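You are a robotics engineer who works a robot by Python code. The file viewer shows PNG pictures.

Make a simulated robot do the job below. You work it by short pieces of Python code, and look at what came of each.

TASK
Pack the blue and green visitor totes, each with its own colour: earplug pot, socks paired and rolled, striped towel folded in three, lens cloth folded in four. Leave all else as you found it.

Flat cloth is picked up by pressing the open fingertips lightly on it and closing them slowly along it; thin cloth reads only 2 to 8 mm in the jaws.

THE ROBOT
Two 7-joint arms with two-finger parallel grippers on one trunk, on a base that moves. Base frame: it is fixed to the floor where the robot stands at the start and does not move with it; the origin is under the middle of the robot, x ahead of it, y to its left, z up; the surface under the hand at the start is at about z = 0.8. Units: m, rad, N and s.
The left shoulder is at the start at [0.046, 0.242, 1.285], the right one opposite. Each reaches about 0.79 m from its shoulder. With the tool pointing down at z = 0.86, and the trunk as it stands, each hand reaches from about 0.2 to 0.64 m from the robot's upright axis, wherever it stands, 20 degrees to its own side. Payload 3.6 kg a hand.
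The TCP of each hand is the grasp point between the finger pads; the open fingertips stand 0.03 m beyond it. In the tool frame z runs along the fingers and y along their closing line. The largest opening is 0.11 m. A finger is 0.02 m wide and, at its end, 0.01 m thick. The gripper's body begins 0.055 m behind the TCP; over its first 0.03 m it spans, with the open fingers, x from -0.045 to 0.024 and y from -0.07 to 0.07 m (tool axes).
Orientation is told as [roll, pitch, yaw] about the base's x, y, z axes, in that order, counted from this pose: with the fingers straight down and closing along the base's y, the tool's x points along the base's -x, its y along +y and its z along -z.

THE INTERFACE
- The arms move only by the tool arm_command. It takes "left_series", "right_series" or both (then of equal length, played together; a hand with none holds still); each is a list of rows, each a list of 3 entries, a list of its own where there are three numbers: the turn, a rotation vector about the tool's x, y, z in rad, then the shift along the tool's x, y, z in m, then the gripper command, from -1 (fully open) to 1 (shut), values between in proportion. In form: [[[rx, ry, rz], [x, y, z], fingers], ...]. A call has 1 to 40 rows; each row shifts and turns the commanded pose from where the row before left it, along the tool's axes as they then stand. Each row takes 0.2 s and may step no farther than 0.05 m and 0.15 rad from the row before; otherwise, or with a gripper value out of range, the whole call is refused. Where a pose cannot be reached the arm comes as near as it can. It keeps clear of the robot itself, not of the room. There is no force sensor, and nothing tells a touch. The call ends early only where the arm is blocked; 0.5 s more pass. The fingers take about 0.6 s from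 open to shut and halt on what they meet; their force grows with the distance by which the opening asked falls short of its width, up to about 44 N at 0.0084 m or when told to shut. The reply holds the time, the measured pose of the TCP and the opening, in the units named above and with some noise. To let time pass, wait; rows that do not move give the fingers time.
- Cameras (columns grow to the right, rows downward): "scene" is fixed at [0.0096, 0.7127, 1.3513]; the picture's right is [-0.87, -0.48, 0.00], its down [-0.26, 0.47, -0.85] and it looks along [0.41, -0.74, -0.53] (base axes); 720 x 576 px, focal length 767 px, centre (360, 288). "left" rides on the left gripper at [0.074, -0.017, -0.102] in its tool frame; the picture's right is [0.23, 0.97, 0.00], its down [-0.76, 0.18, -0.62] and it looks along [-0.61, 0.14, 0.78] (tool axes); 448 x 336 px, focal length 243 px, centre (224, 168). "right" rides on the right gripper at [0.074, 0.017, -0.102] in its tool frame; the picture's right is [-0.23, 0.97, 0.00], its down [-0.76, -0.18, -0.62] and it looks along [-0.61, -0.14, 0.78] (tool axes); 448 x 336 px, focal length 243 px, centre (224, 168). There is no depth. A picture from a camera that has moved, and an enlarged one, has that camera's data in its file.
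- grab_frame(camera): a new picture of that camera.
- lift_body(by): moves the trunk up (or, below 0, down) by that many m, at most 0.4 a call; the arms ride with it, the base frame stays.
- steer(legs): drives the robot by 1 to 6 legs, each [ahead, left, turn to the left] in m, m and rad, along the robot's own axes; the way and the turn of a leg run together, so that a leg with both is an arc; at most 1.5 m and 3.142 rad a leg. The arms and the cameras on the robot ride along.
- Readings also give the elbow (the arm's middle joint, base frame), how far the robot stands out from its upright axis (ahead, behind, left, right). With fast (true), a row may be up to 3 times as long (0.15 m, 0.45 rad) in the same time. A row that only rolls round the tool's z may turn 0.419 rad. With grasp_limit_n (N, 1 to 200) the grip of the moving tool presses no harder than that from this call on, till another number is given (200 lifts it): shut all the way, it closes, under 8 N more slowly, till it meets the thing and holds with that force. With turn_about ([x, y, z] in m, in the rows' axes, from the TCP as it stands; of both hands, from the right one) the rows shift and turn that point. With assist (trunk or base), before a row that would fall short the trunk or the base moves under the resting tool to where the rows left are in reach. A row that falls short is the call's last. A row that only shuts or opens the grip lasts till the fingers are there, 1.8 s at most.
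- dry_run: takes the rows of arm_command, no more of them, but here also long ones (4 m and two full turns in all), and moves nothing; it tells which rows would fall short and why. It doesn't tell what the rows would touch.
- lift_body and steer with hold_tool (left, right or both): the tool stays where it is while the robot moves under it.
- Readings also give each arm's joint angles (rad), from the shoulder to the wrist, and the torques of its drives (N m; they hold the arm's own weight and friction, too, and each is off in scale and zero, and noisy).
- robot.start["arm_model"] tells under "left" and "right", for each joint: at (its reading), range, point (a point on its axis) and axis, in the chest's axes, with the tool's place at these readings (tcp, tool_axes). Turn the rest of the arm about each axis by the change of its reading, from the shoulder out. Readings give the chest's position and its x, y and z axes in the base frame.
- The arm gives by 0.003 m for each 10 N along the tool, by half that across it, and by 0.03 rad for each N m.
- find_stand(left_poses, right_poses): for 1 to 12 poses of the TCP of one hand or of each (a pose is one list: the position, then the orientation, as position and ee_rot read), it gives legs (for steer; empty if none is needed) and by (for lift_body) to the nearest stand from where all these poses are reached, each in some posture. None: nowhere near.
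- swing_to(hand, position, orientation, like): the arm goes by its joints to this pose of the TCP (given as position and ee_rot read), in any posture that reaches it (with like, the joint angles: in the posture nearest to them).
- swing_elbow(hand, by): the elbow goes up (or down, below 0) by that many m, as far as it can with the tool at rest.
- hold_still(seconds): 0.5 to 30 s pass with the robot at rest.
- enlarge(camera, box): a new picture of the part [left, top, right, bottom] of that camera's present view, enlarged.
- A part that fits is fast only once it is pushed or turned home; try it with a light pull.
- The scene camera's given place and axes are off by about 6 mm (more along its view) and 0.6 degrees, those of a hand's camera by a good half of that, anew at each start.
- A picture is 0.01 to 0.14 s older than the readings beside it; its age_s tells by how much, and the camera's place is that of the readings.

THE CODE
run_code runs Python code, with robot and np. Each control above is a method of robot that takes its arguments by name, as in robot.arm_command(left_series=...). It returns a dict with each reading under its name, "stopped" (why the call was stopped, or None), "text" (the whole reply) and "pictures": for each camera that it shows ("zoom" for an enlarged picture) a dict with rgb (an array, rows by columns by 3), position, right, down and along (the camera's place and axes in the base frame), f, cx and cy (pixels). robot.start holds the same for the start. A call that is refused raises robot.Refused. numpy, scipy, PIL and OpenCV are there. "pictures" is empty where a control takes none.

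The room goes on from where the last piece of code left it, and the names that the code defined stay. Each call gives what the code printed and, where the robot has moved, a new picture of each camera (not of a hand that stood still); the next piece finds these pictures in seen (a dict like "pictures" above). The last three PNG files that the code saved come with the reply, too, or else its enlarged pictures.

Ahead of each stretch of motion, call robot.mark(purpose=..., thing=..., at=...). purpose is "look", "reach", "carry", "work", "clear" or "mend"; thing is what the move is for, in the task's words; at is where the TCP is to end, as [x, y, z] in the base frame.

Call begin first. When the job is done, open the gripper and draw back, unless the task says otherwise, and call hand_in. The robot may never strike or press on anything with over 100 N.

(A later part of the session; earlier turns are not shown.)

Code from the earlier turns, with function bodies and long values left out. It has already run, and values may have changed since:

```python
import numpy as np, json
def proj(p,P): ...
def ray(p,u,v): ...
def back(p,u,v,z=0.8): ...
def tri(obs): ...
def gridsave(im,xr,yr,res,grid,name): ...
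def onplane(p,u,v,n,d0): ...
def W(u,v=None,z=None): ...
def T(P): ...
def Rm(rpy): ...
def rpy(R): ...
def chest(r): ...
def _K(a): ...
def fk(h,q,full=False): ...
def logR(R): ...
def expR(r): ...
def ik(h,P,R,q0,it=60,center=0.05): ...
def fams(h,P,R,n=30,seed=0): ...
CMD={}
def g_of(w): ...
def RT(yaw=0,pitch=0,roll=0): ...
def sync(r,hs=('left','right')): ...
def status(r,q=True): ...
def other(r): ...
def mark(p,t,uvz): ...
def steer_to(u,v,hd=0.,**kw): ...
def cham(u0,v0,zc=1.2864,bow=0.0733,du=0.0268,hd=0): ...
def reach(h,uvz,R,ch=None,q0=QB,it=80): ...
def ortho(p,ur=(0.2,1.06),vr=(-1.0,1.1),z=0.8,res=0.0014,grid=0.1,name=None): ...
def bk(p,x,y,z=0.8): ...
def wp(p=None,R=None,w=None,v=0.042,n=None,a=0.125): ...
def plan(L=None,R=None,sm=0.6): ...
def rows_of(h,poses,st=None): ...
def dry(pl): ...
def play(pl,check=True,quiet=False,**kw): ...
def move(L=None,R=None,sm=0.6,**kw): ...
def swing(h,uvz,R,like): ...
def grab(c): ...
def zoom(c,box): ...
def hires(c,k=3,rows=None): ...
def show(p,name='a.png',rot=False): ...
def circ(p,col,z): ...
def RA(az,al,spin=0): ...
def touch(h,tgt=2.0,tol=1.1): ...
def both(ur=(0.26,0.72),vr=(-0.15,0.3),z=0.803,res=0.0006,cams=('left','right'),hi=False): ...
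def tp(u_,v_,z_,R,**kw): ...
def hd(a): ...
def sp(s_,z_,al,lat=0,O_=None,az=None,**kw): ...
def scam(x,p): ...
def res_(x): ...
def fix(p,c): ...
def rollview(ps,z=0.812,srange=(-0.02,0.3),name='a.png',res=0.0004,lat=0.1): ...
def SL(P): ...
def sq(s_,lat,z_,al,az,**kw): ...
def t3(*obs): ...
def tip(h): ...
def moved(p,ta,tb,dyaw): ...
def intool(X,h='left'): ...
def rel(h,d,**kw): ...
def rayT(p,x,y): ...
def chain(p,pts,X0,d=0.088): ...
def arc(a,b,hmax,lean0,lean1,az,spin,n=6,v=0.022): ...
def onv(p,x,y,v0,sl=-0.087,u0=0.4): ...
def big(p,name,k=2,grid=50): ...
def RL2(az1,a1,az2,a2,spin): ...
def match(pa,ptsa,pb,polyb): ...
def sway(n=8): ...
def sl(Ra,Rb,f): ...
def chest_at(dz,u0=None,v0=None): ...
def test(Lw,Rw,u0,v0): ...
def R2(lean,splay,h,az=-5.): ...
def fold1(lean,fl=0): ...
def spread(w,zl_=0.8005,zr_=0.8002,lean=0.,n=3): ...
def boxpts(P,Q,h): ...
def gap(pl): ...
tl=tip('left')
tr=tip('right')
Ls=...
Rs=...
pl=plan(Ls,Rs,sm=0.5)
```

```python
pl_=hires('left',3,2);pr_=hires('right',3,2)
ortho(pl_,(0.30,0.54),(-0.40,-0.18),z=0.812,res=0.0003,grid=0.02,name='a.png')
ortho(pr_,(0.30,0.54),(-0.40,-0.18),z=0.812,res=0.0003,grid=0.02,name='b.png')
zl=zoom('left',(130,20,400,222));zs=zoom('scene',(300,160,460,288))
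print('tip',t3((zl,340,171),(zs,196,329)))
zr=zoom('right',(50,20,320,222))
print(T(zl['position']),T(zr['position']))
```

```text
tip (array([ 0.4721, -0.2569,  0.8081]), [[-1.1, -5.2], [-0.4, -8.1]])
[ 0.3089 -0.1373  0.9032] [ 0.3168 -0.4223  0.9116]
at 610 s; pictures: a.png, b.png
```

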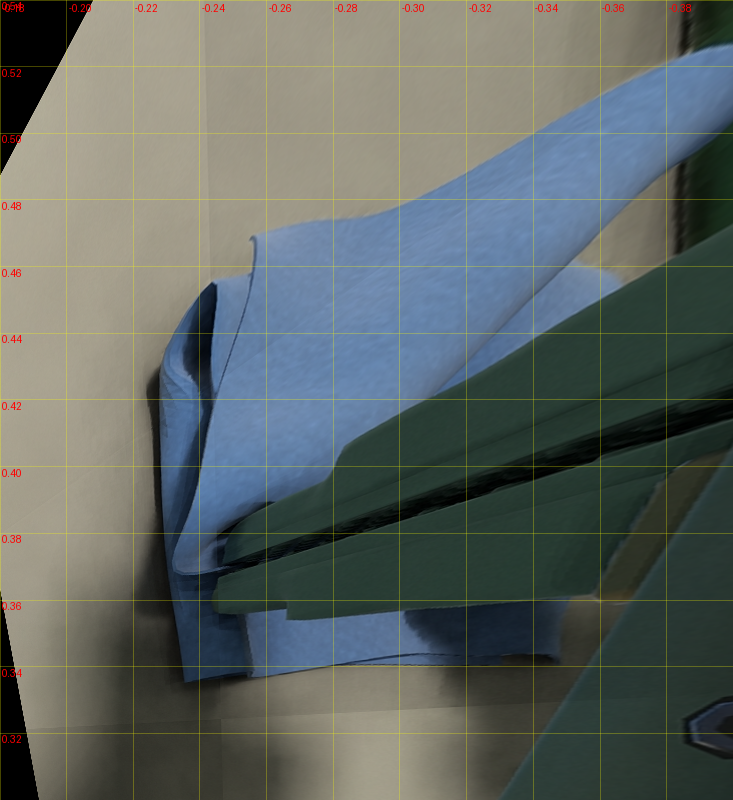

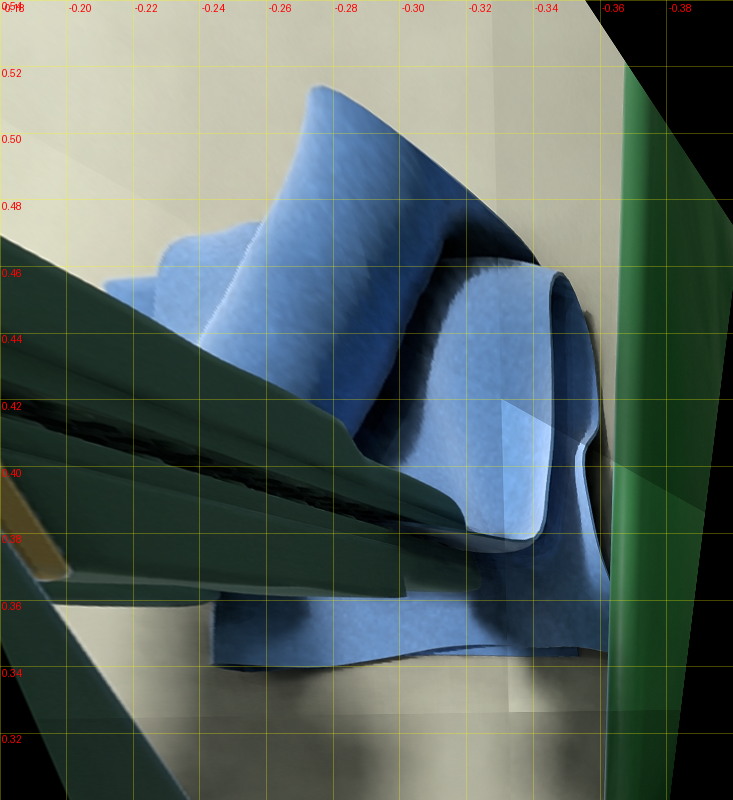

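```python
RrS=R2(-8,10,'right',az=10.)
Rs=[tp(0.366,-0.317,0.819,R2(14,14,'right',az=2.),w=0.018,n=3),tp(0.342,-0.319,0.820,R2(10,14,'right',az=2.),v=0.012),tp(0.35,-0.328,0.862,R2(8,14,'right',az=2.),v=0.025),
    tp(0.47,-0.315,0.872,R2(-4,10,'right',az=8.),w=0.002,v=0.035),tp(0.497,-0.298,0.85,RrS,v=0.02),tp(0.492,-0.297,0.817,RrS,v=0.02)]
pl=plan(R=Rs,sm=0.5);pl2=dict(pl,left=[(CMD['left'][0],CMD['left'][1],1)]*len(pl['right']));print(gap(pl2))
mark('mend','blue lens cloth',(0.496,-0.302,0.846))
play(pl)
show(zoom('left',(130,20,400,222)),'a.png');show(zoom('right',(150,20,420,222)),'b.png')
```

```text
[0.014 0.015 0.017 0.018 0.021 0.031 0.036 0.038 0.038 0.038 0.041 0.043 0.041 0.038 0.04 ]
left uvz [ 0.3577 -0.2404  0.8453] ypr [-92.   21.7  20.9] w 0.0016 err mm [ 0.1 -0.  -0.8] deg 0.2 [ 0.96  0.54 -1.64  2.16  0.82 -1.46  0.61]
right uvz [ 0.4976 -0.3024  0.8454] ypr [99.1  9.8  8.3] w 0.0 err mm [ 0.6 -1.  -0.9] deg 0.3 [ 1.34  0.27 -1.67  1.3   1.96 -1.5  -0.3 ]
t 614.0 base uv [ 0.024 -0.259] hd -0.004 chest [ 0.066 -0.26   1.224] bow 0.116
at 614 s; pictures: scene, right, a.png, b.png
```

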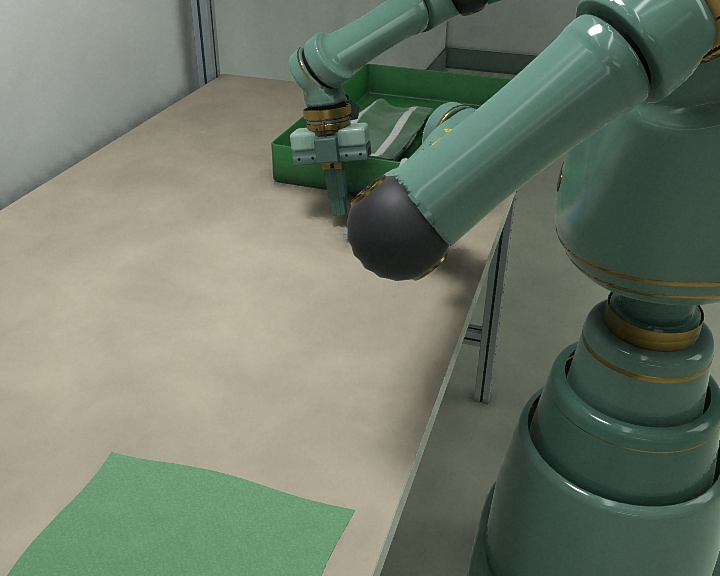

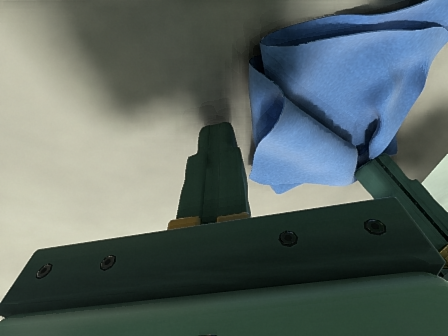

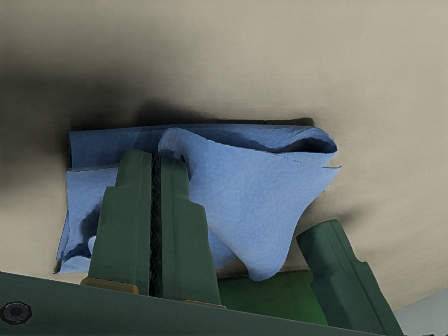

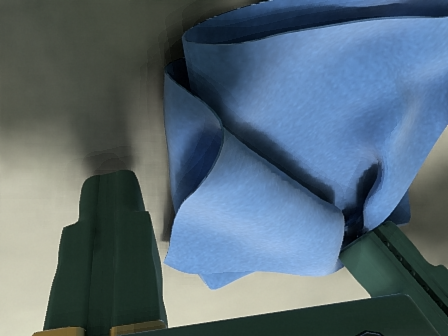

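```python
Rs=[tp(0.478,-0.297,0.826,RrS,v=0.012),tp(0.44,-0.302,0.826,R2(-4,11,'right',az=10.),v=0.012),tp(0.412,-0.311,0.823,R2(4,13,'right',az=10.),v=0.012)]
pl=plan(R=Rs,sm=0.5);pl2=dict(pl,left=[(CMD['left'][0],CMD['left'][1],1)]*len(pl['right']));print(gap(pl2))
mark('mend','blue lens cloth',(0.41,-0.318,0.852))
play(pl)
show(zoom('left',(130,20,400,222)),'a.png');show(zoom('right',(100,20,370,222)),'b.png')
```

```text
[0.035 0.028 0.026 0.025 0.017 0.019 0.021 0.026 0.027]
left uvz [ 0.3577 -0.2405  0.8453] ypr [-92.   21.7  20.9] w 0.0016 err mm [ 0.  -0.1 -0.8] deg 0.2 [ 0.96  0.54 -1.64  2.16  0.82 -1.46  0.61]
right uvz [ 0.4118 -0.3193  0.851 ] ypr [100.2  13.1  -4. ] w 0.0 err mm [ 0.6 -1.3 -1.2] deg 0.3 [ 1.3   0.54 -1.73  1.9   1.5  -1.32  0.07]
t 616.1 base uv [ 0.024 -0.259] hd -0.004 chest [ 0.065 -0.26   1.224] bow 0.116
at 616 s; pictures: scene, right, a.png, b.png
```

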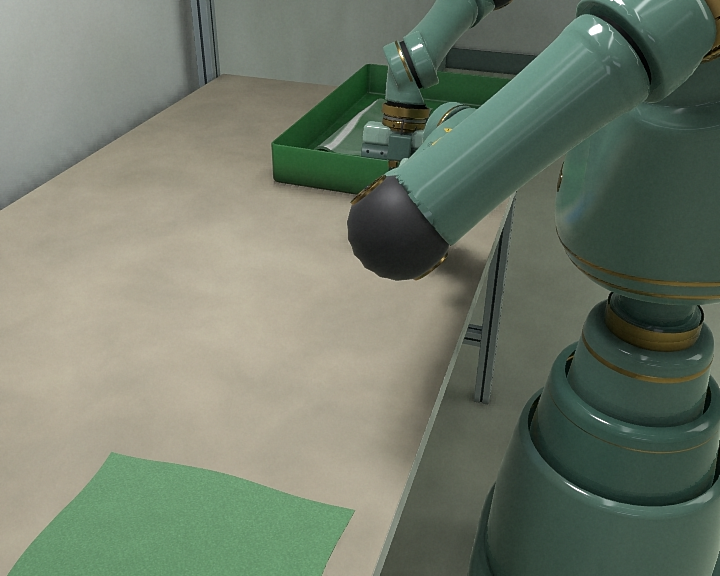

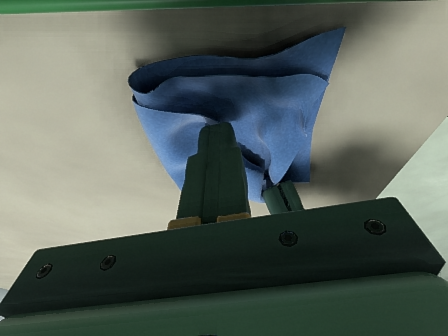

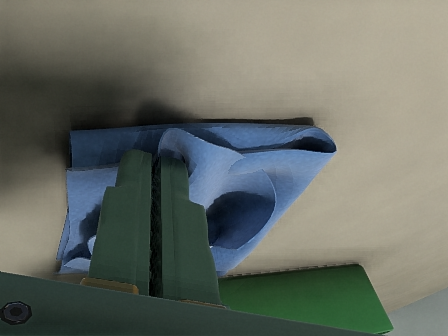

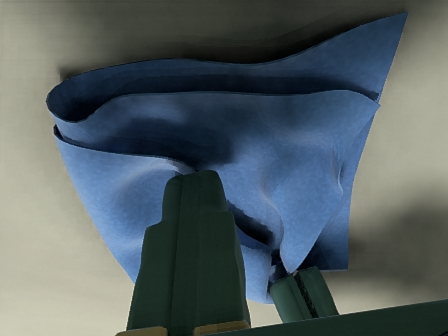

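```python
Ls=[tp(0.361,-0.251,0.820,R2(16,22,'left',az=2.),w=0.018,n=3),tp(0.340,-0.250,0.821,R2(10,22,'left',az=2.),v=0.012),tp(0.345,-0.215,0.86,R2(8,22,'left',az=2.),v=0.025),tp(0.39,-0.15,0.88,R2(0,18,'left',az=2.),v=0.03)]
Rs=[None,tp(0.418,-0.312,0.845,R2(2,12,'right',az=12.),v=0.015),tp(0.435,-0.30,0.865,RL2(0,0,120,6,118)),tp(0.44,-0.275,0.86,RT(133))]
pl=plan(Ls,Rs,sm=0.4);print(gap(pl))
mark('mend','blue lens cloth',(0.44,-0.275,0.89))
play(pl)
pl_=hires('left',3,2);pr_=hires('right',3,2)
ortho(pl_,(0.30,0.54),(-0.40,-0.18),z=0.812,res=0.0003,grid=0.02,name='a.png')
ortho(pr_,(0.30,0.54),(-0.40,-0.18),z=0.812,res=0.0003,grid=0.02,name='b.png')
show(zoom('scene',(320,180,460,292)),'c.png')
```

```text
[0.027 0.027 0.026 0.027 0.026 0.031 0.039 0.041 0.034 0.022 0.022]
left uvz [ 0.3898 -0.1408  0.907 ] ypr [-87.9  18.2  -0.2] w 0.0182 err mm [ 0.1 -0.  -1.5] deg 0.3 [ 1.24  0.83 -1.53  2.15  1.62 -1.4   0.18]
right uvz [ 0.4411 -0.2763  0.8887] ypr [132.9  -0.1   0.1] w 0.0 err mm [ 1.1 -1.3 -1.3] deg 0.2 [ 1.46  0.25 -1.76  1.67  1.81 -1.62 -0.36]
t 618.9 base uv [ 0.024 -0.259] hd -0.004 chest [ 0.066 -0.26   1.224] bow 0.116
at 619 s; pictures: scene, right, left, a.png, b.png, c.png
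```

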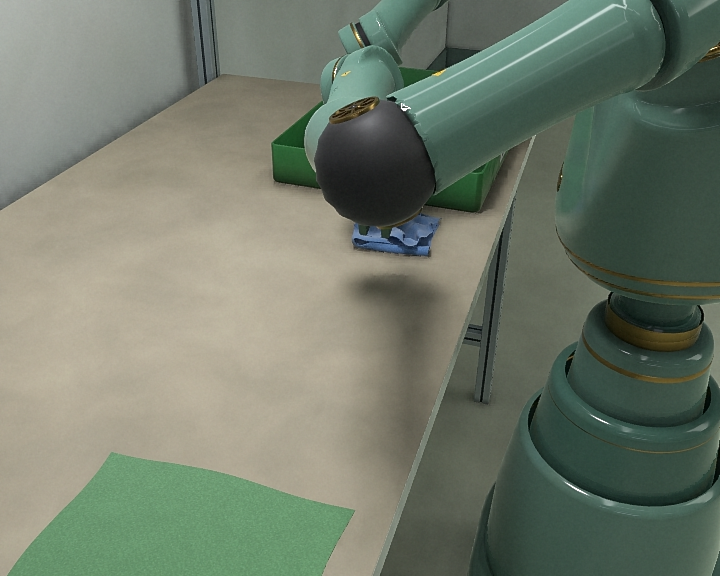

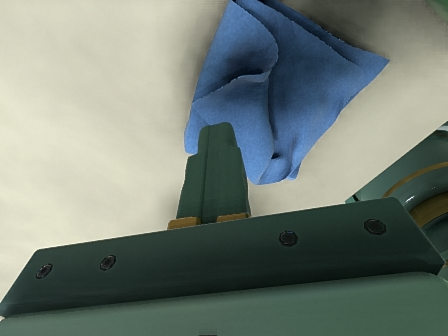

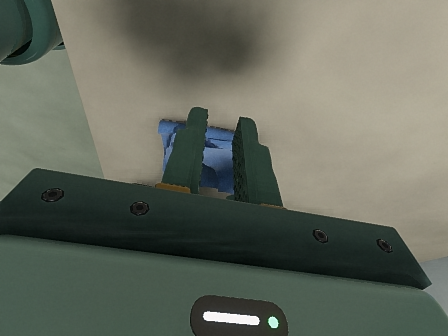

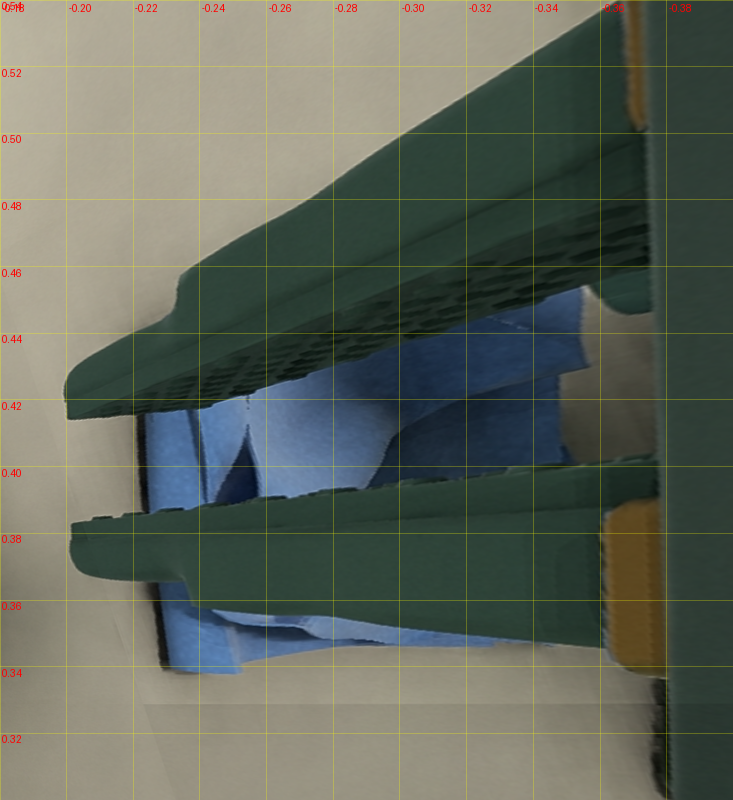

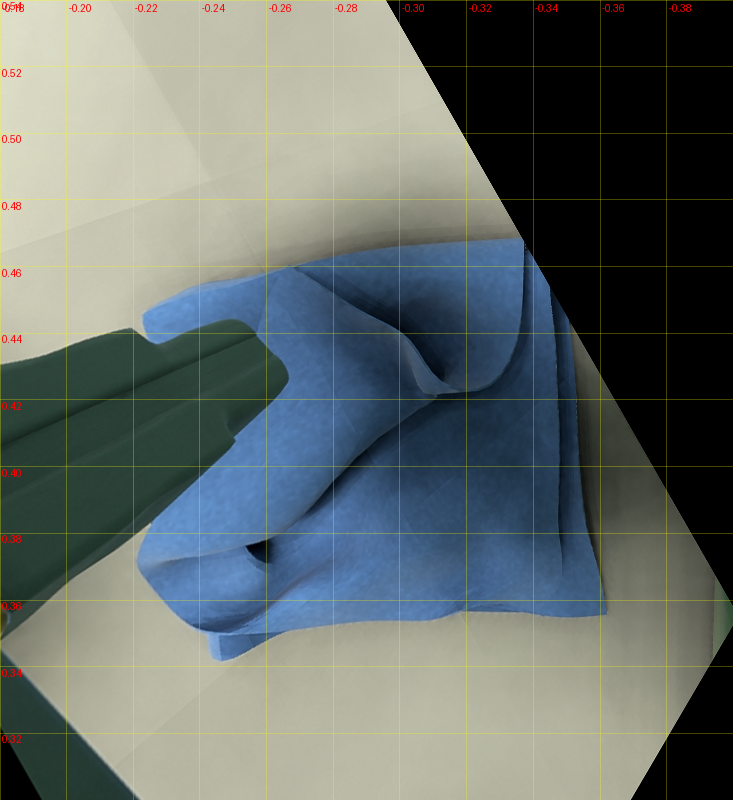

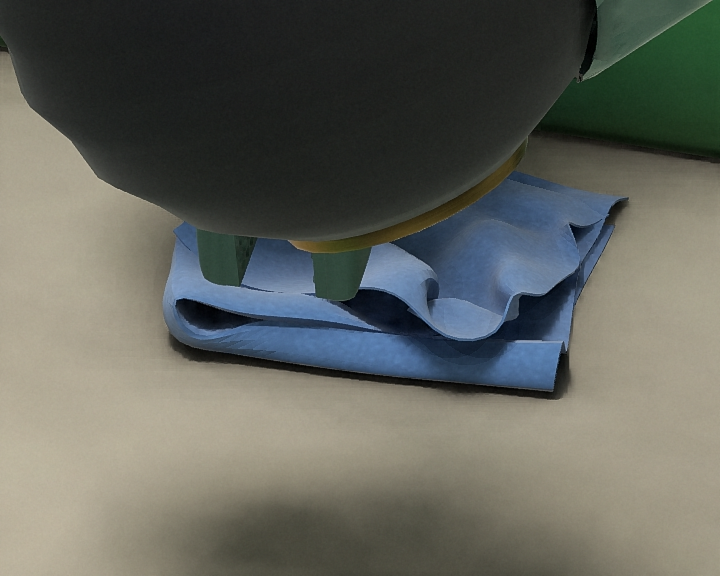

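```python
mark('look','blue lens cloth',T(CMD['left'][0]))
move([wp(w=0.085,n=1)],sm=0,grasp_limit_n=200)
zl=zoom('left',(140,95,290,207));zr=zoom('right',(170,0,400,172));zs=zoom('scene',(335,190,455,286))
big(zl,'a.png');big(zr,'b.png');big(zs,'c.png',k=1)
```

```text
left uvz [ 0.3898 -0.1408  0.9071] ypr [-87.9  18.1  -0.2] w 0.0853 err mm [ 0.1 -0.  -1.4] deg 0.2 [ 1.24  0.82 -1.53  2.15  1.62 -1.4   0.18]
right uvz [ 0.4409 -0.2761  0.8887] ypr [132.9  -0.1   0.1] w 0.0 err mm [ 0.9 -1.1 -1.3] deg 0.2 [ 1.46  0.25 -1.76  1.67  1.81 -1.62 -0.36]
t 619.6 base uv [ 0.024 -0.259] hd -0.004 chest [ 0.066 -0.26   1.224] bow 0.116
at 620 s; pictures: scene, left, a.png, b.png, c.png
```

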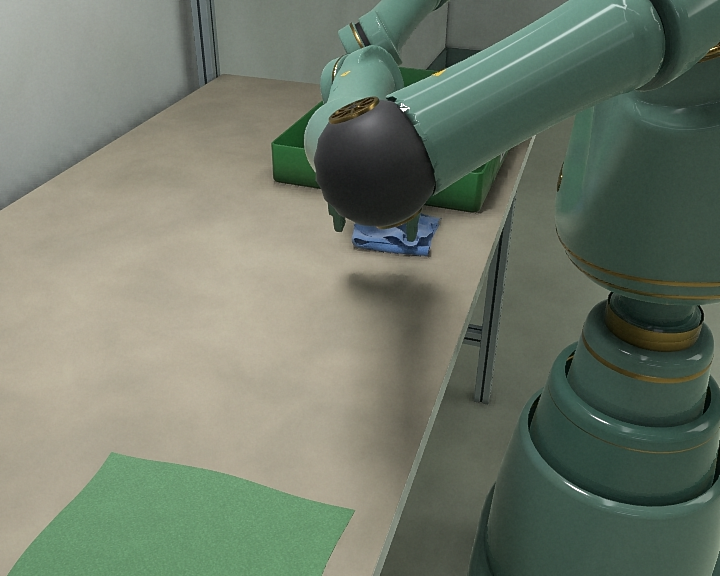

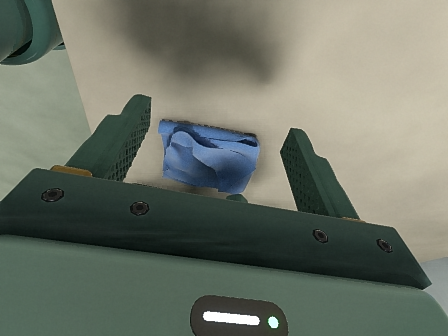

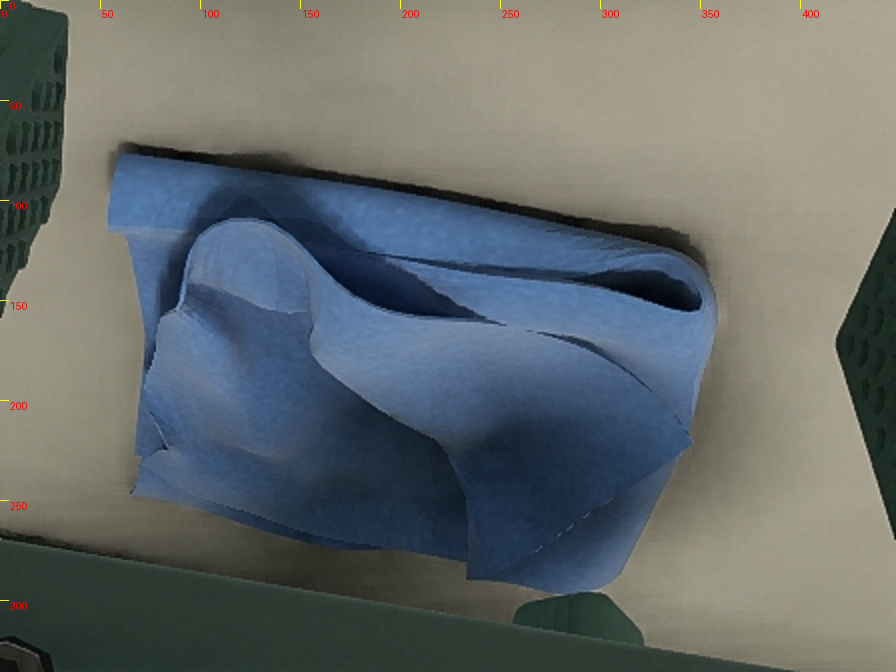

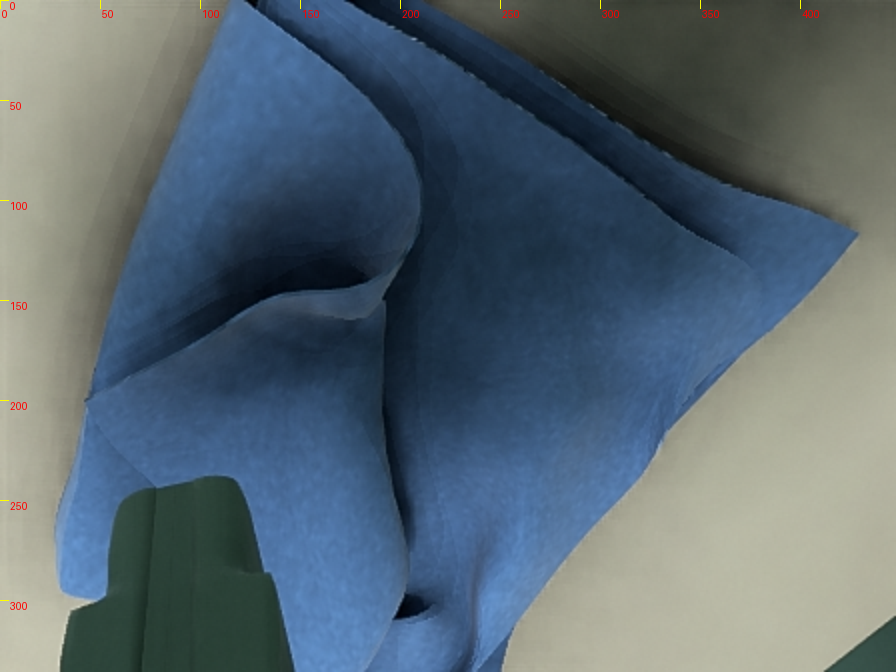

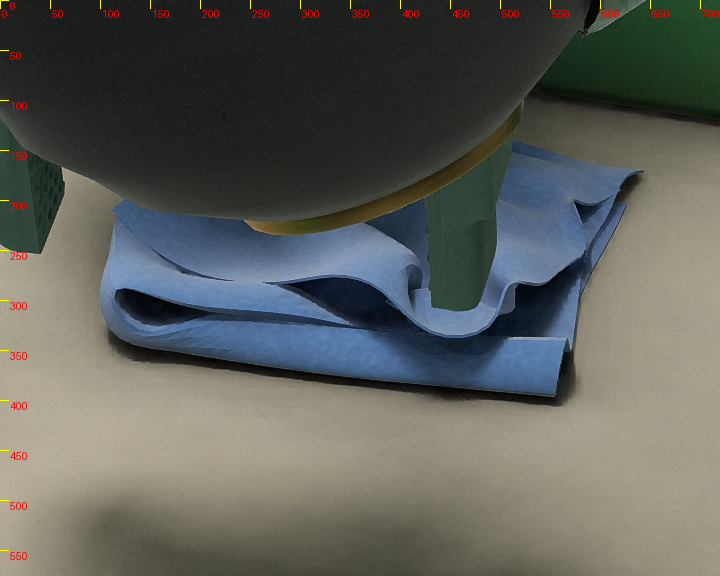

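```python
print('corner',t3((zl,346,220),(zr,44,200)))
print('closed corner loop',t3((zl,350,155),(zr,31,293)))
print('near right corner',t3((zl,66,247),(zr,429,117)))
print('side edge');match(zl,[(320,236),(295,253),(270,273),(252,287)],zr,[(44,200),(75,185),(105,167),(130,150),(150,145),(182,142),(200,125),(210,95)])
print('end edge');match(zl,[(335,207),(322,192)],zr,[(44,200),(60,225),(78,244)])
print(T(zl['position']),T(zr['position']))
```

```text
corner (array([ 0.4589, -0.2699,  0.8175]), [[4.6, 0.2], [4.9, 0.8]])
closed corner loop (array([ 0.4454, -0.2293,  0.8184]), [[6.4, 0.3], [5.2, 0.7]])
near right corner (array([ 0.3464, -0.3633,  0.8011]), [[3.0, -1.5], [4.6, 1.4]])
side edge
(320, 236) [ 0.451  -0.2845  0.8182] [ 85. 179.] 0.4
(295, 253) [ 0.4444 -0.2984  0.8201] [121. 156.] 0.2
(270, 273) [ 0.4367 -0.3096  0.8258] [158. 144.] 0.4
(252, 287) [ 0.4308 -0.3173  0.8301] [188. 137.] 0.0
end edge
(335, 207) [ 0.4495 -0.2627  0.818 ] [ 62. 228.] 0.2
(322, 192) [ 0.4427 -0.2589  0.815 ] [ 74. 239.] 0.0
[ 0.3703 -0.0399  0.9835] [ 0.4775 -0.3447  0.9879]
at 620 s; pictures: none, as the robot has not moved
```

```python
RlP=R2(0,33,'left',az=0.);RrS=R2(-6,8,'right',az=15.)
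Ls=[tp(0.425,-0.215,0.84,RlP,w=0.002,v=0.03),tp(0.428,-0.2435,0.825,RlP,v=0.02),tp(0.428,-0.2435,0.8075,RlP,v=0.01)]
Rs=[tp(0.478,-0.292,0.85,RrS,v=0.02),tp(0.482,-0.288,0.83,RrS,v=0.02),tp(0.480,-0.287,0.810,RrS,v=0.012)]
pl=plan(Ls,Rs,sm=0.4);print(gap(pl))
mark('mend','blue lens cloth',(0.483,-0.29,0.84))
play(pl)
show(zoom('left',(110,20,380,222)),'a.png');show(zoom('right',(150,20,420,222)),'b.png')
```

```text
[0.022 0.027 0.035 0.037 0.039 0.024 0.013 0.013 0.013]
left uvz [ 0.4282 -0.2276  0.8319] ypr [-90.1  33.   -0.1] w 0.0 err mm [ 0.2 -0.5 -0.8] deg 0.2 [ 1.01  0.58 -1.46  1.76  1.51 -1.05 -0.21]
right uvz [ 0.4841 -0.2914  0.838 ] ypr [104.6   7.9   6.2] w 0.0 err mm [ 0.  -1.2 -1.5] deg 0.2 [ 1.34  0.25 -1.7   1.34  1.89 -1.49 -0.3 ]
t 622.0 base uv [ 0.024 -0.259] hd -0.004 chest [ 0.065 -0.26   1.224] bow 0.116
at 622 s; pictures: scene, right, left, a.png, b.png
```

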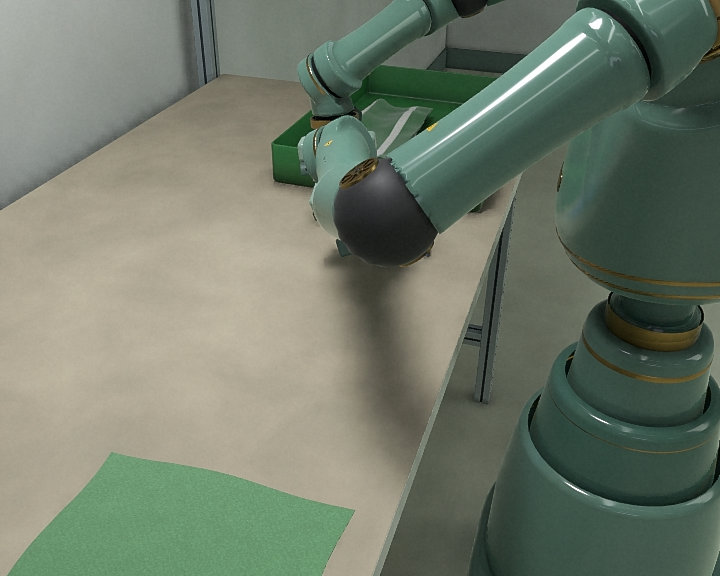

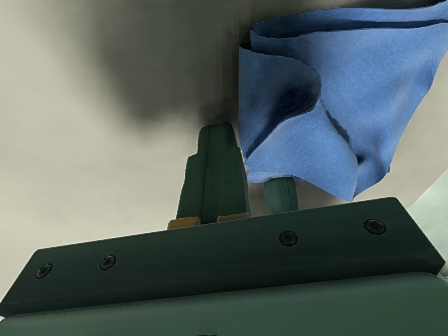

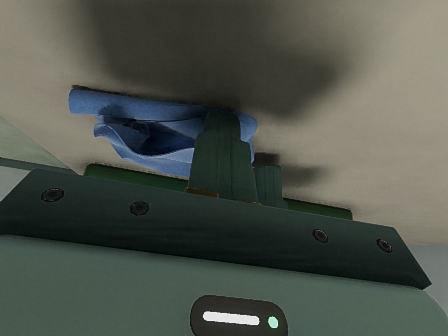

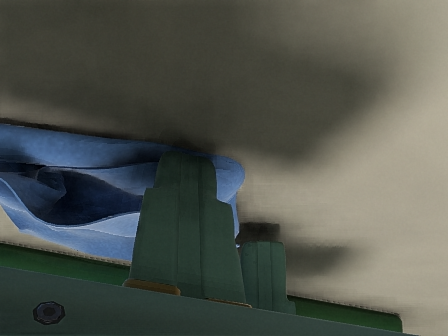

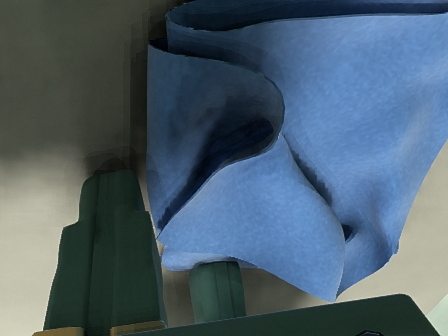

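```python
RlP=R2(0,36,'left',az=0.)
Ls=[tp(0.428,-0.2435,0.8055,RlP,n=2)]
Rs=[tp(0.478,-0.298,0.830,R2(-4,12,'right',az=10.),n=2),tp(0.464,-0.304,0.827,R2(-4,14,'right',az=8.),n=1.5),tp(0.462,-0.303,0.8105,R2(-4,14,'right',az=8.),n=2),
    tp(0.44,-0.298,0.8105,R2(-2,15,'right',az=6.),v=0.01),tp(0.405,-0.305,0.8105,R2(3,14,'right',az=8.),v=0.011)]
pl=plan(Ls,Rs,sm=0.3);print(gap(pl));assert gap(pl).min()>0.011
mark('mend','blue lens cloth',(0.404,-0.312,0.84))
play(pl)
show(zoom('left',(110,20,380,222)),'a.png');show(zoom('right',(100,20,370,222)),'b.png')
```

```text
[0.022 0.038 0.045 0.046 0.043 0.041 0.038 0.036 0.035 0.038 0.039 0.04 ]
left uvz [ 0.428  -0.2263  0.831 ] ypr [-90.3  36.    0.1] w 0.0 err mm [ 0.  -0.4  1.2] deg 0.2 [ 0.98  0.6  -1.44  1.76  1.53 -0.99 -0.29]
right uvz [ 0.4045 -0.3132  0.8384] ypr [98.3 13.9 -2.9] w 0.0 err mm [ 0.  -0.8 -1.2] deg 0.2 [ 1.28  0.52 -1.76  1.88  1.47 -1.27  0.1 ]
t 624.9 base uv [ 0.024 -0.259] hd -0.004 chest [ 0.065 -0.26   1.224] bow 0.116
at 625 s; pictures: scene, right, left, a.png, b.png
```

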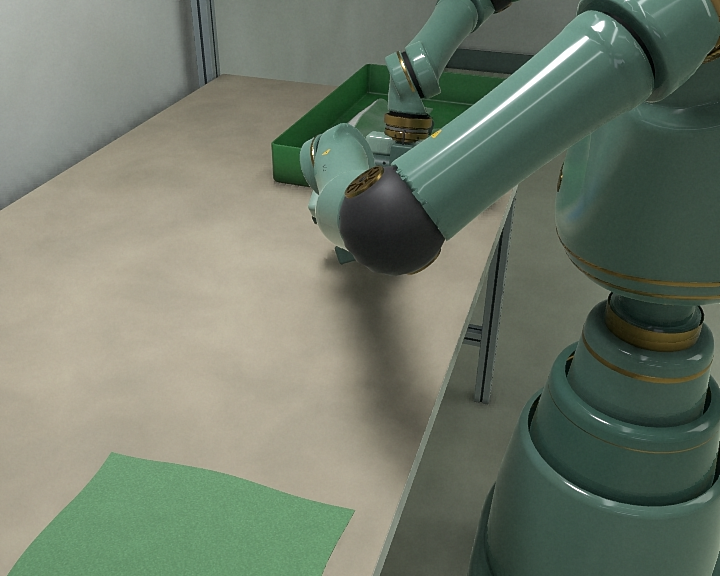

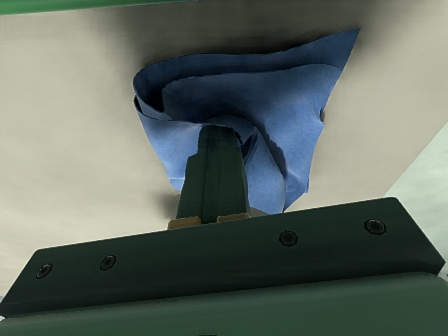

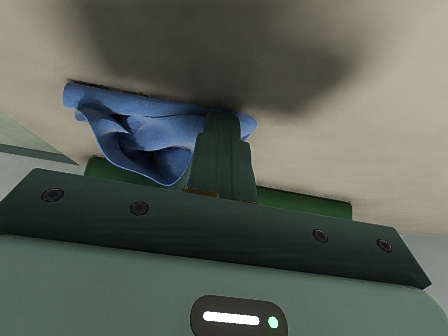

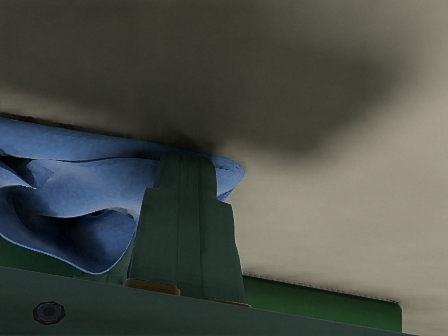

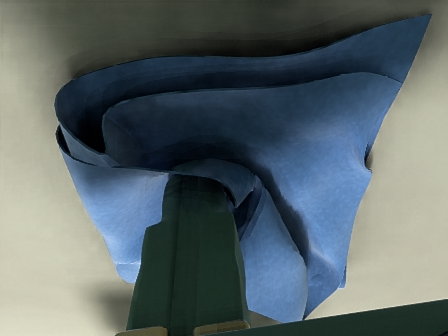

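```python
Rs=[tp(0.378,-0.316,0.8100,R2(8,13,'right',az=12.),v=0.011),tp(0.352,-0.330,0.8085,R2(12,12,'right',az=15.),v=0.011)]
mark('mend','blue lens cloth',(0.347,-0.338,0.838))
move(R=Rs,sm=0.3)
show(zoom('left',(40,20,310,222)),'a.png');show(zoom('right',(80,20,350,222)),'b.png')
```

```text
left uvz [ 0.428  -0.2263  0.831 ] ypr [-90.3  36.    0. ] w 0.0 err mm [ 0.  -0.4  1.2] deg 0.3 [ 0.98  0.6  -1.44  1.76  1.53 -0.99 -0.29]
right uvz [ 0.3479 -0.3385  0.8363] ypr [106.1  11.7 -12.1] w 0.0 err mm [ 0.2 -0.9 -0.9] deg 0.3 [ 1.21  0.64 -1.83  2.17  1.13 -1.34  0.25]
t 627.0 base uv [ 0.024 -0.259] hd -0.004 chest [ 0.065 -0.26   1.224] bow 0.116
at 627 s; pictures: scene, right, a.png, b.png
```

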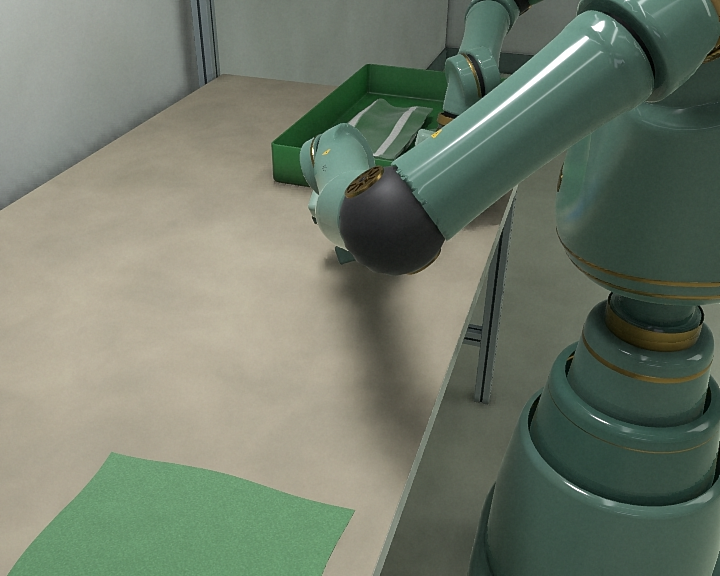

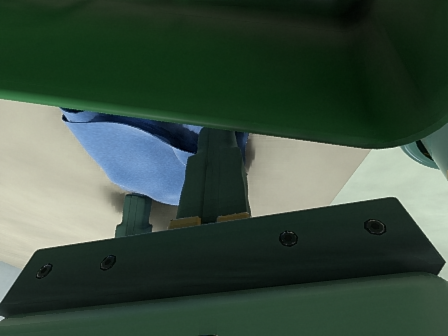

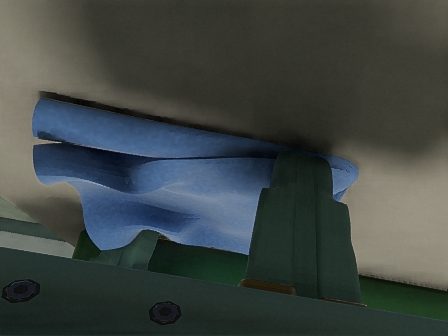

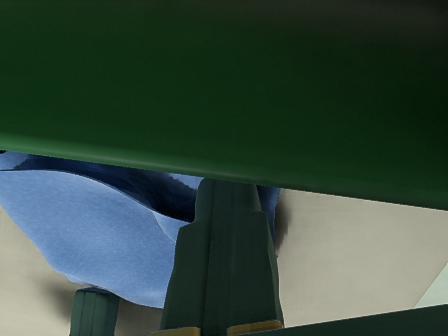

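```python
Rs=[tp(0.345,-0.327,0.835,R2(10,10,'right',az=12.),v=0.015),tp(0.385,-0.305,0.875,R2(0,4,'right',az=0.),w=0.05,v=0.025)]
Ls=[tp(0.428,-0.235,0.83,R2(0,32,'left',az=0.),v=0.015),tp(0.40,-0.165,0.875,R2(0,18,'left',az=0.),w=0.07,v=0.025)]
pl=plan(Ls,Rs,sm=0.4);print(gap(pl))
mark('clear','blue lens cloth',(0.385,-0.307,0.905))
play(pl)
pl_=hires('left',3,2);pr_=hires('right',3,2)
ortho(pr_,(0.30,0.54),(-0.40,-0.18),z=0.812,res=0.0003,grid=0.02,name='b.png')
zl=zoom('left',(140,80,300,200));big(zl,'a.png')
show(zoom('scene',(335,190,455,286)),'c.png')
```

```text
[0.063 0.06  0.059 0.059 0.061 0.063 0.067]
left uvz [ 0.3995 -0.1551  0.9023] ypr [-90.   18.    0.1] w 0.0697 err mm [-0.5  0.6 -1.2] deg 0.1 [ 1.24  0.76 -1.53  2.09  1.63 -1.41  0.15]
right uvz [ 0.3854 -0.3084  0.9037] ypr [90.   3.7  0.2] w 0.0499 err mm [ 0.4 -1.3 -1.2] deg 0.3 [ 1.46  0.42 -1.77  2.    1.74 -1.59  0.52]
t 628.8 base uv [ 0.024 -0.259] hd -0.004 chest [ 0.066 -0.26   1.224] bow 0.117
at 629 s; pictures: scene, right, left, b.png, a.png, c.png
```

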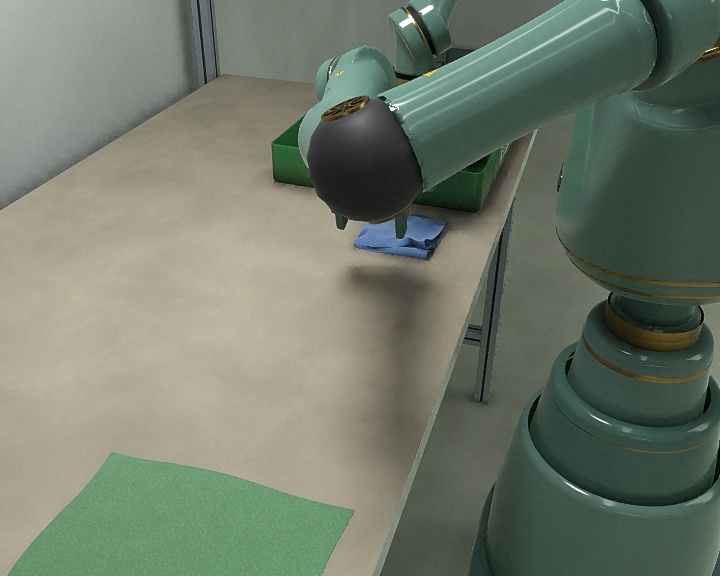

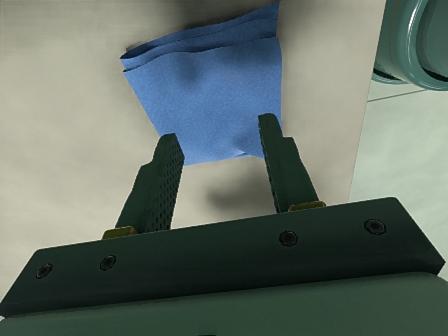

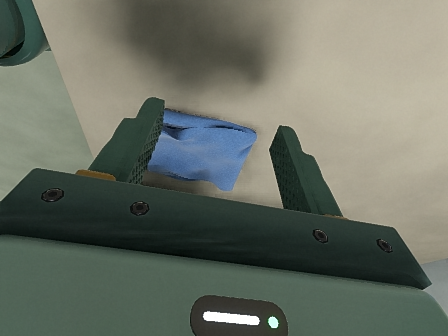

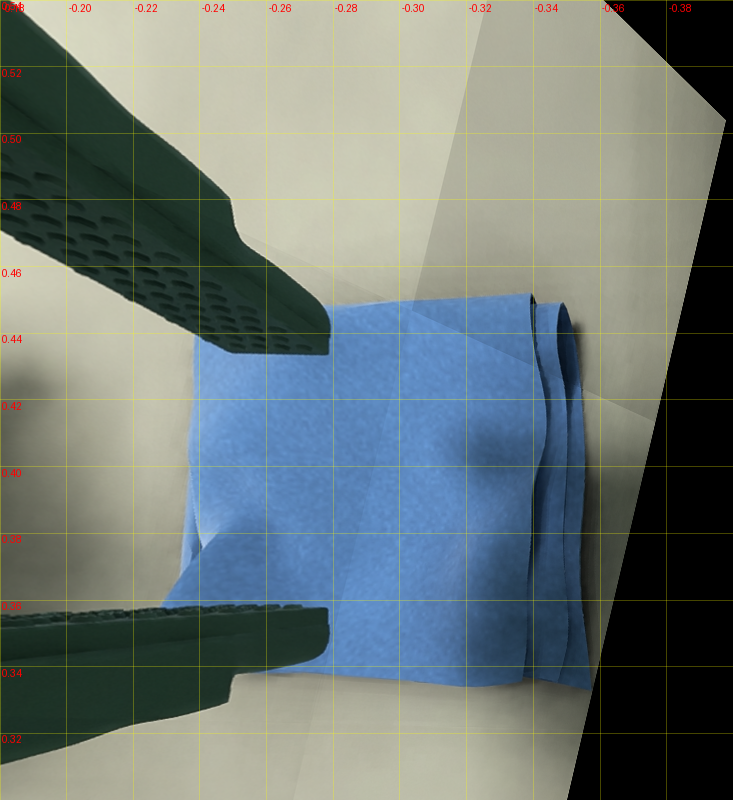

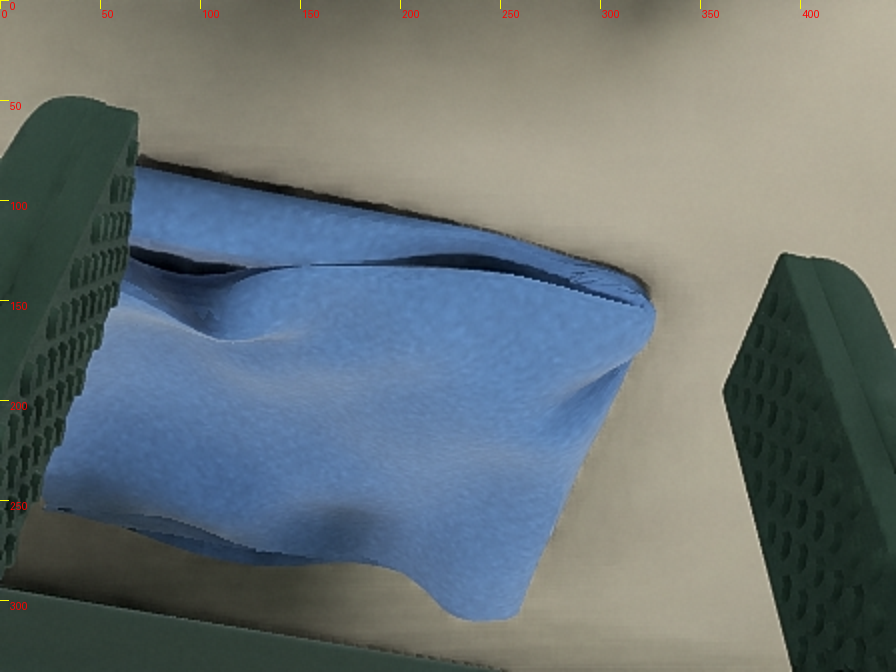

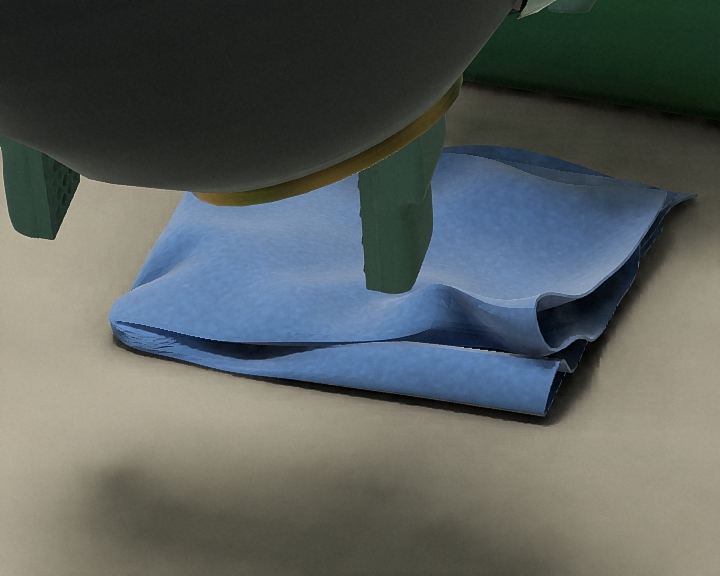

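```python
RLk=R2(-4,0,'left',az=2.)
gl=np.array([0.440,-0.292,0])
Rs=[tp(0.40,-0.40,0.95,RT(70,5),v=0.035),tp(0.42,-0.47,0.98,RT(40,8),w=0.036,v=0.035)]
Ls=[tp(0.425,-0.225,0.87,R2(-2,10,'left',az=1.),w=0.04,v=0.035),tp(gl[0],gl[1],0.84,RLk,w=0.036,v=0.03)]
pl=plan(Ls,Rs,sm=0.5);print(gap(pl))
mark('reach','blue lens cloth',(0.442,-0.292,0.83))
play(pl)
ortho(hires('left',3,2),(0.30,0.50),(-0.39,-0.19),z=0.807,res=0.0003,grid=0.02,name='a.png');
```

```text
[0.066 0.07  0.074 0.078 0.075 0.068 0.067 0.065 0.059]
left uvz [ 0.4422 -0.2913  0.8692] ypr [-88.3   0.1  -4.2] w 0.0369 err mm [ 0.1  0.6 -0.7] deg 0.4 [ 1.36  0.1  -1.68  1.45  1.84 -1.68  0.36]
right uvz [ 0.4171 -0.4738  1.0094] ypr [39.7  7.9 -0. ] w 0.0356 err mm [ 0.3 -1.1 -0.3] deg 0.3 [ 1.75  1.01 -1.74  2.25  1.94 -1.61  1.03]
t 631.8 base uv [ 0.024 -0.259] hd -0.004 chest [ 0.066 -0.261  1.224] bow 0.117
at 632 s; pictures: scene, right, left, a.png
```

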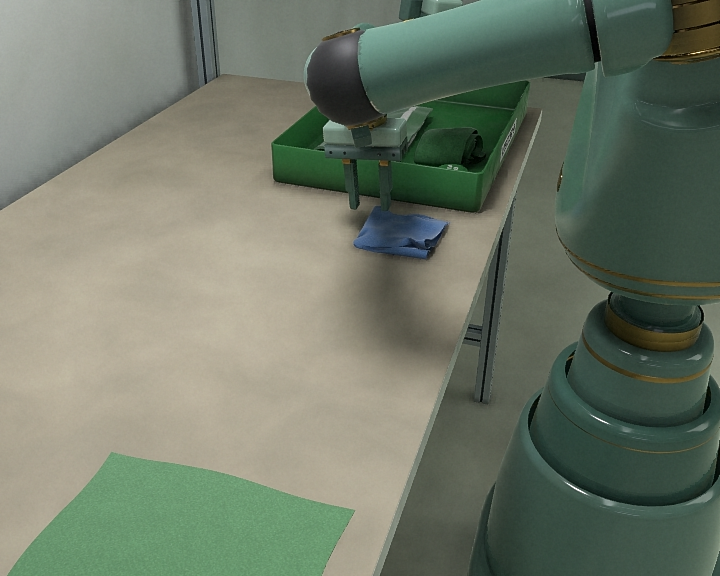

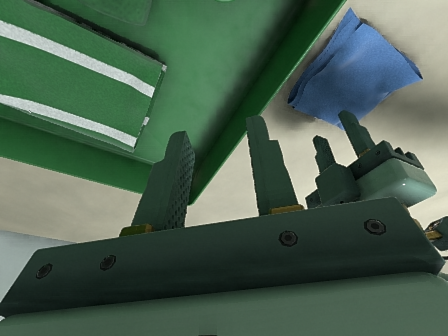

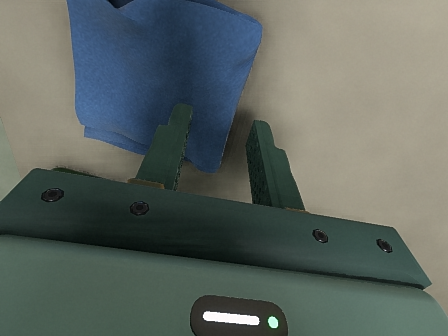

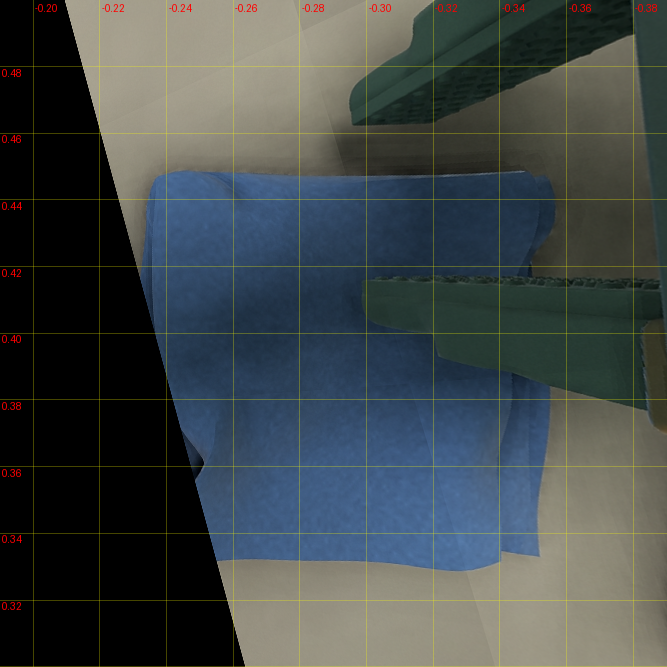

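```python
gl=np.array([0.438,-0.293,0]);RLk=R2(-3.5,0,'left',az=0.)
move([tp(gl[0],gl[1],0.815,RLk,v=0.015),tp(gl[0],gl[1],0.799,RLk,v=0.008)],sm=0.3)
show(zoom('left',(100,20,330,192)),'a.png');show(zoom('scene',(335,190,455,286)),'c.png')
```

```text
left uvz [ 0.4399 -0.2926  0.8313] ypr [-89.9  -0.2  -3.4] w 0.0367 err mm [0.1 0.4 2.4] deg 0.3 [ 1.28  0.07 -1.7   1.38  1.74 -1.63  0.28]
right uvz [ 0.4169 -0.4735  1.0092] ypr [39.7  7.9 -0. ] w 0.0356 err mm [ 0.1 -0.8 -0.5] deg 0.3 [ 1.75  1.01 -1.74  2.24  1.94 -1.61  1.03]
t 633.2 base uv [ 0.024 -0.259] hd -0.003 chest [ 0.065 -0.26   1.224] bow 0.116
at 633 s; pictures: scene, left, a.png, c.png
```

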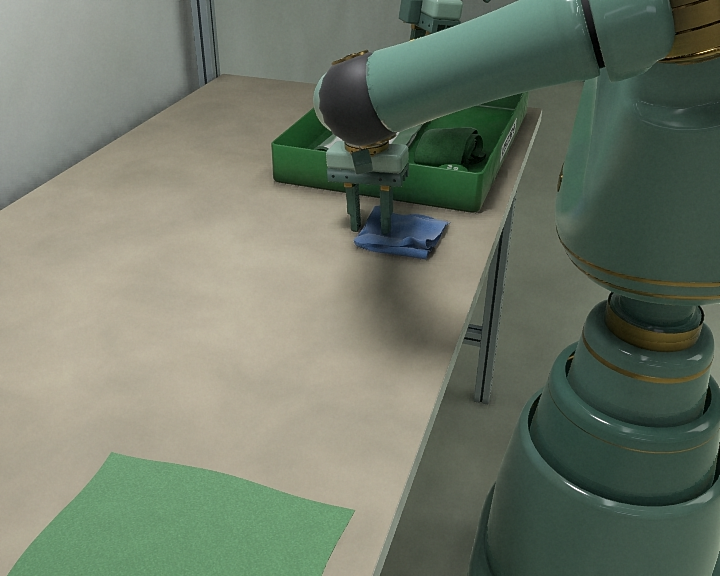

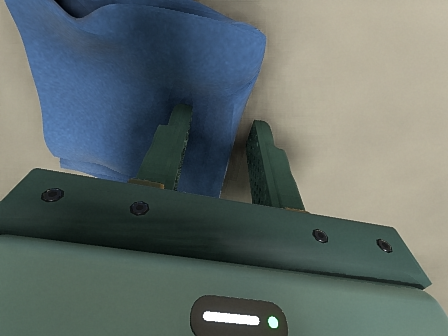

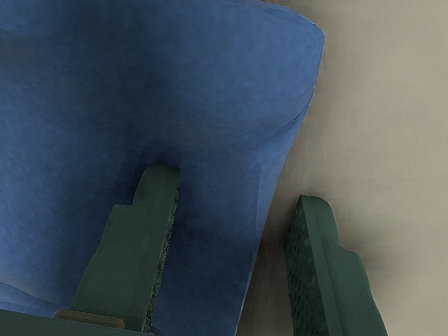

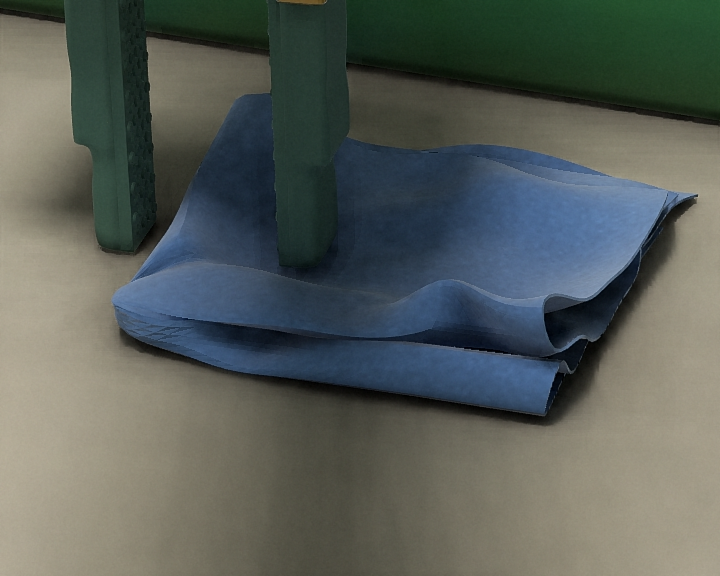

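```python
move([tp(gl[0]-0.001,gl[1],0.7992,RLk,w=0.027,n=2),tp(gl[0]-0.010,gl[1],0.7992,R2(-5,0,'left',az=0.),w=0,n=6),tp(gl[0]-0.012,gl[1],0.7995,R2(-5,0,'left',az=0.),n=1)],sm=0,grasp_limit_n=25)
show(zoom('left',(100,20,330,192)),'a.png');show(zoom('scene',(335,190,455,286)),'c.png')
```

```text
left uvz [ 0.4297 -0.2933  0.8313] ypr [-90.1   0.1  -5.1] w 0.0029 err mm [ 1.1 -0.3  1.9] deg 0.2 [ 1.28  0.08 -1.7   1.4   1.77 -1.64  0.29]
right uvz [ 0.4172 -0.4738  1.0092] ypr [39.7  7.9 -0. ] w 0.0356 err mm [ 0.4 -1.1 -0.5] deg 0.3 [ 1.75  1.01 -1.74  2.24  1.94 -1.61  1.03]
t 635.7 base uv [ 0.024 -0.259] hd -0.004 chest [ 0.065 -0.26   1.224] bow 0.116
at 636 s; pictures: scene, left, a.png, c.png
```

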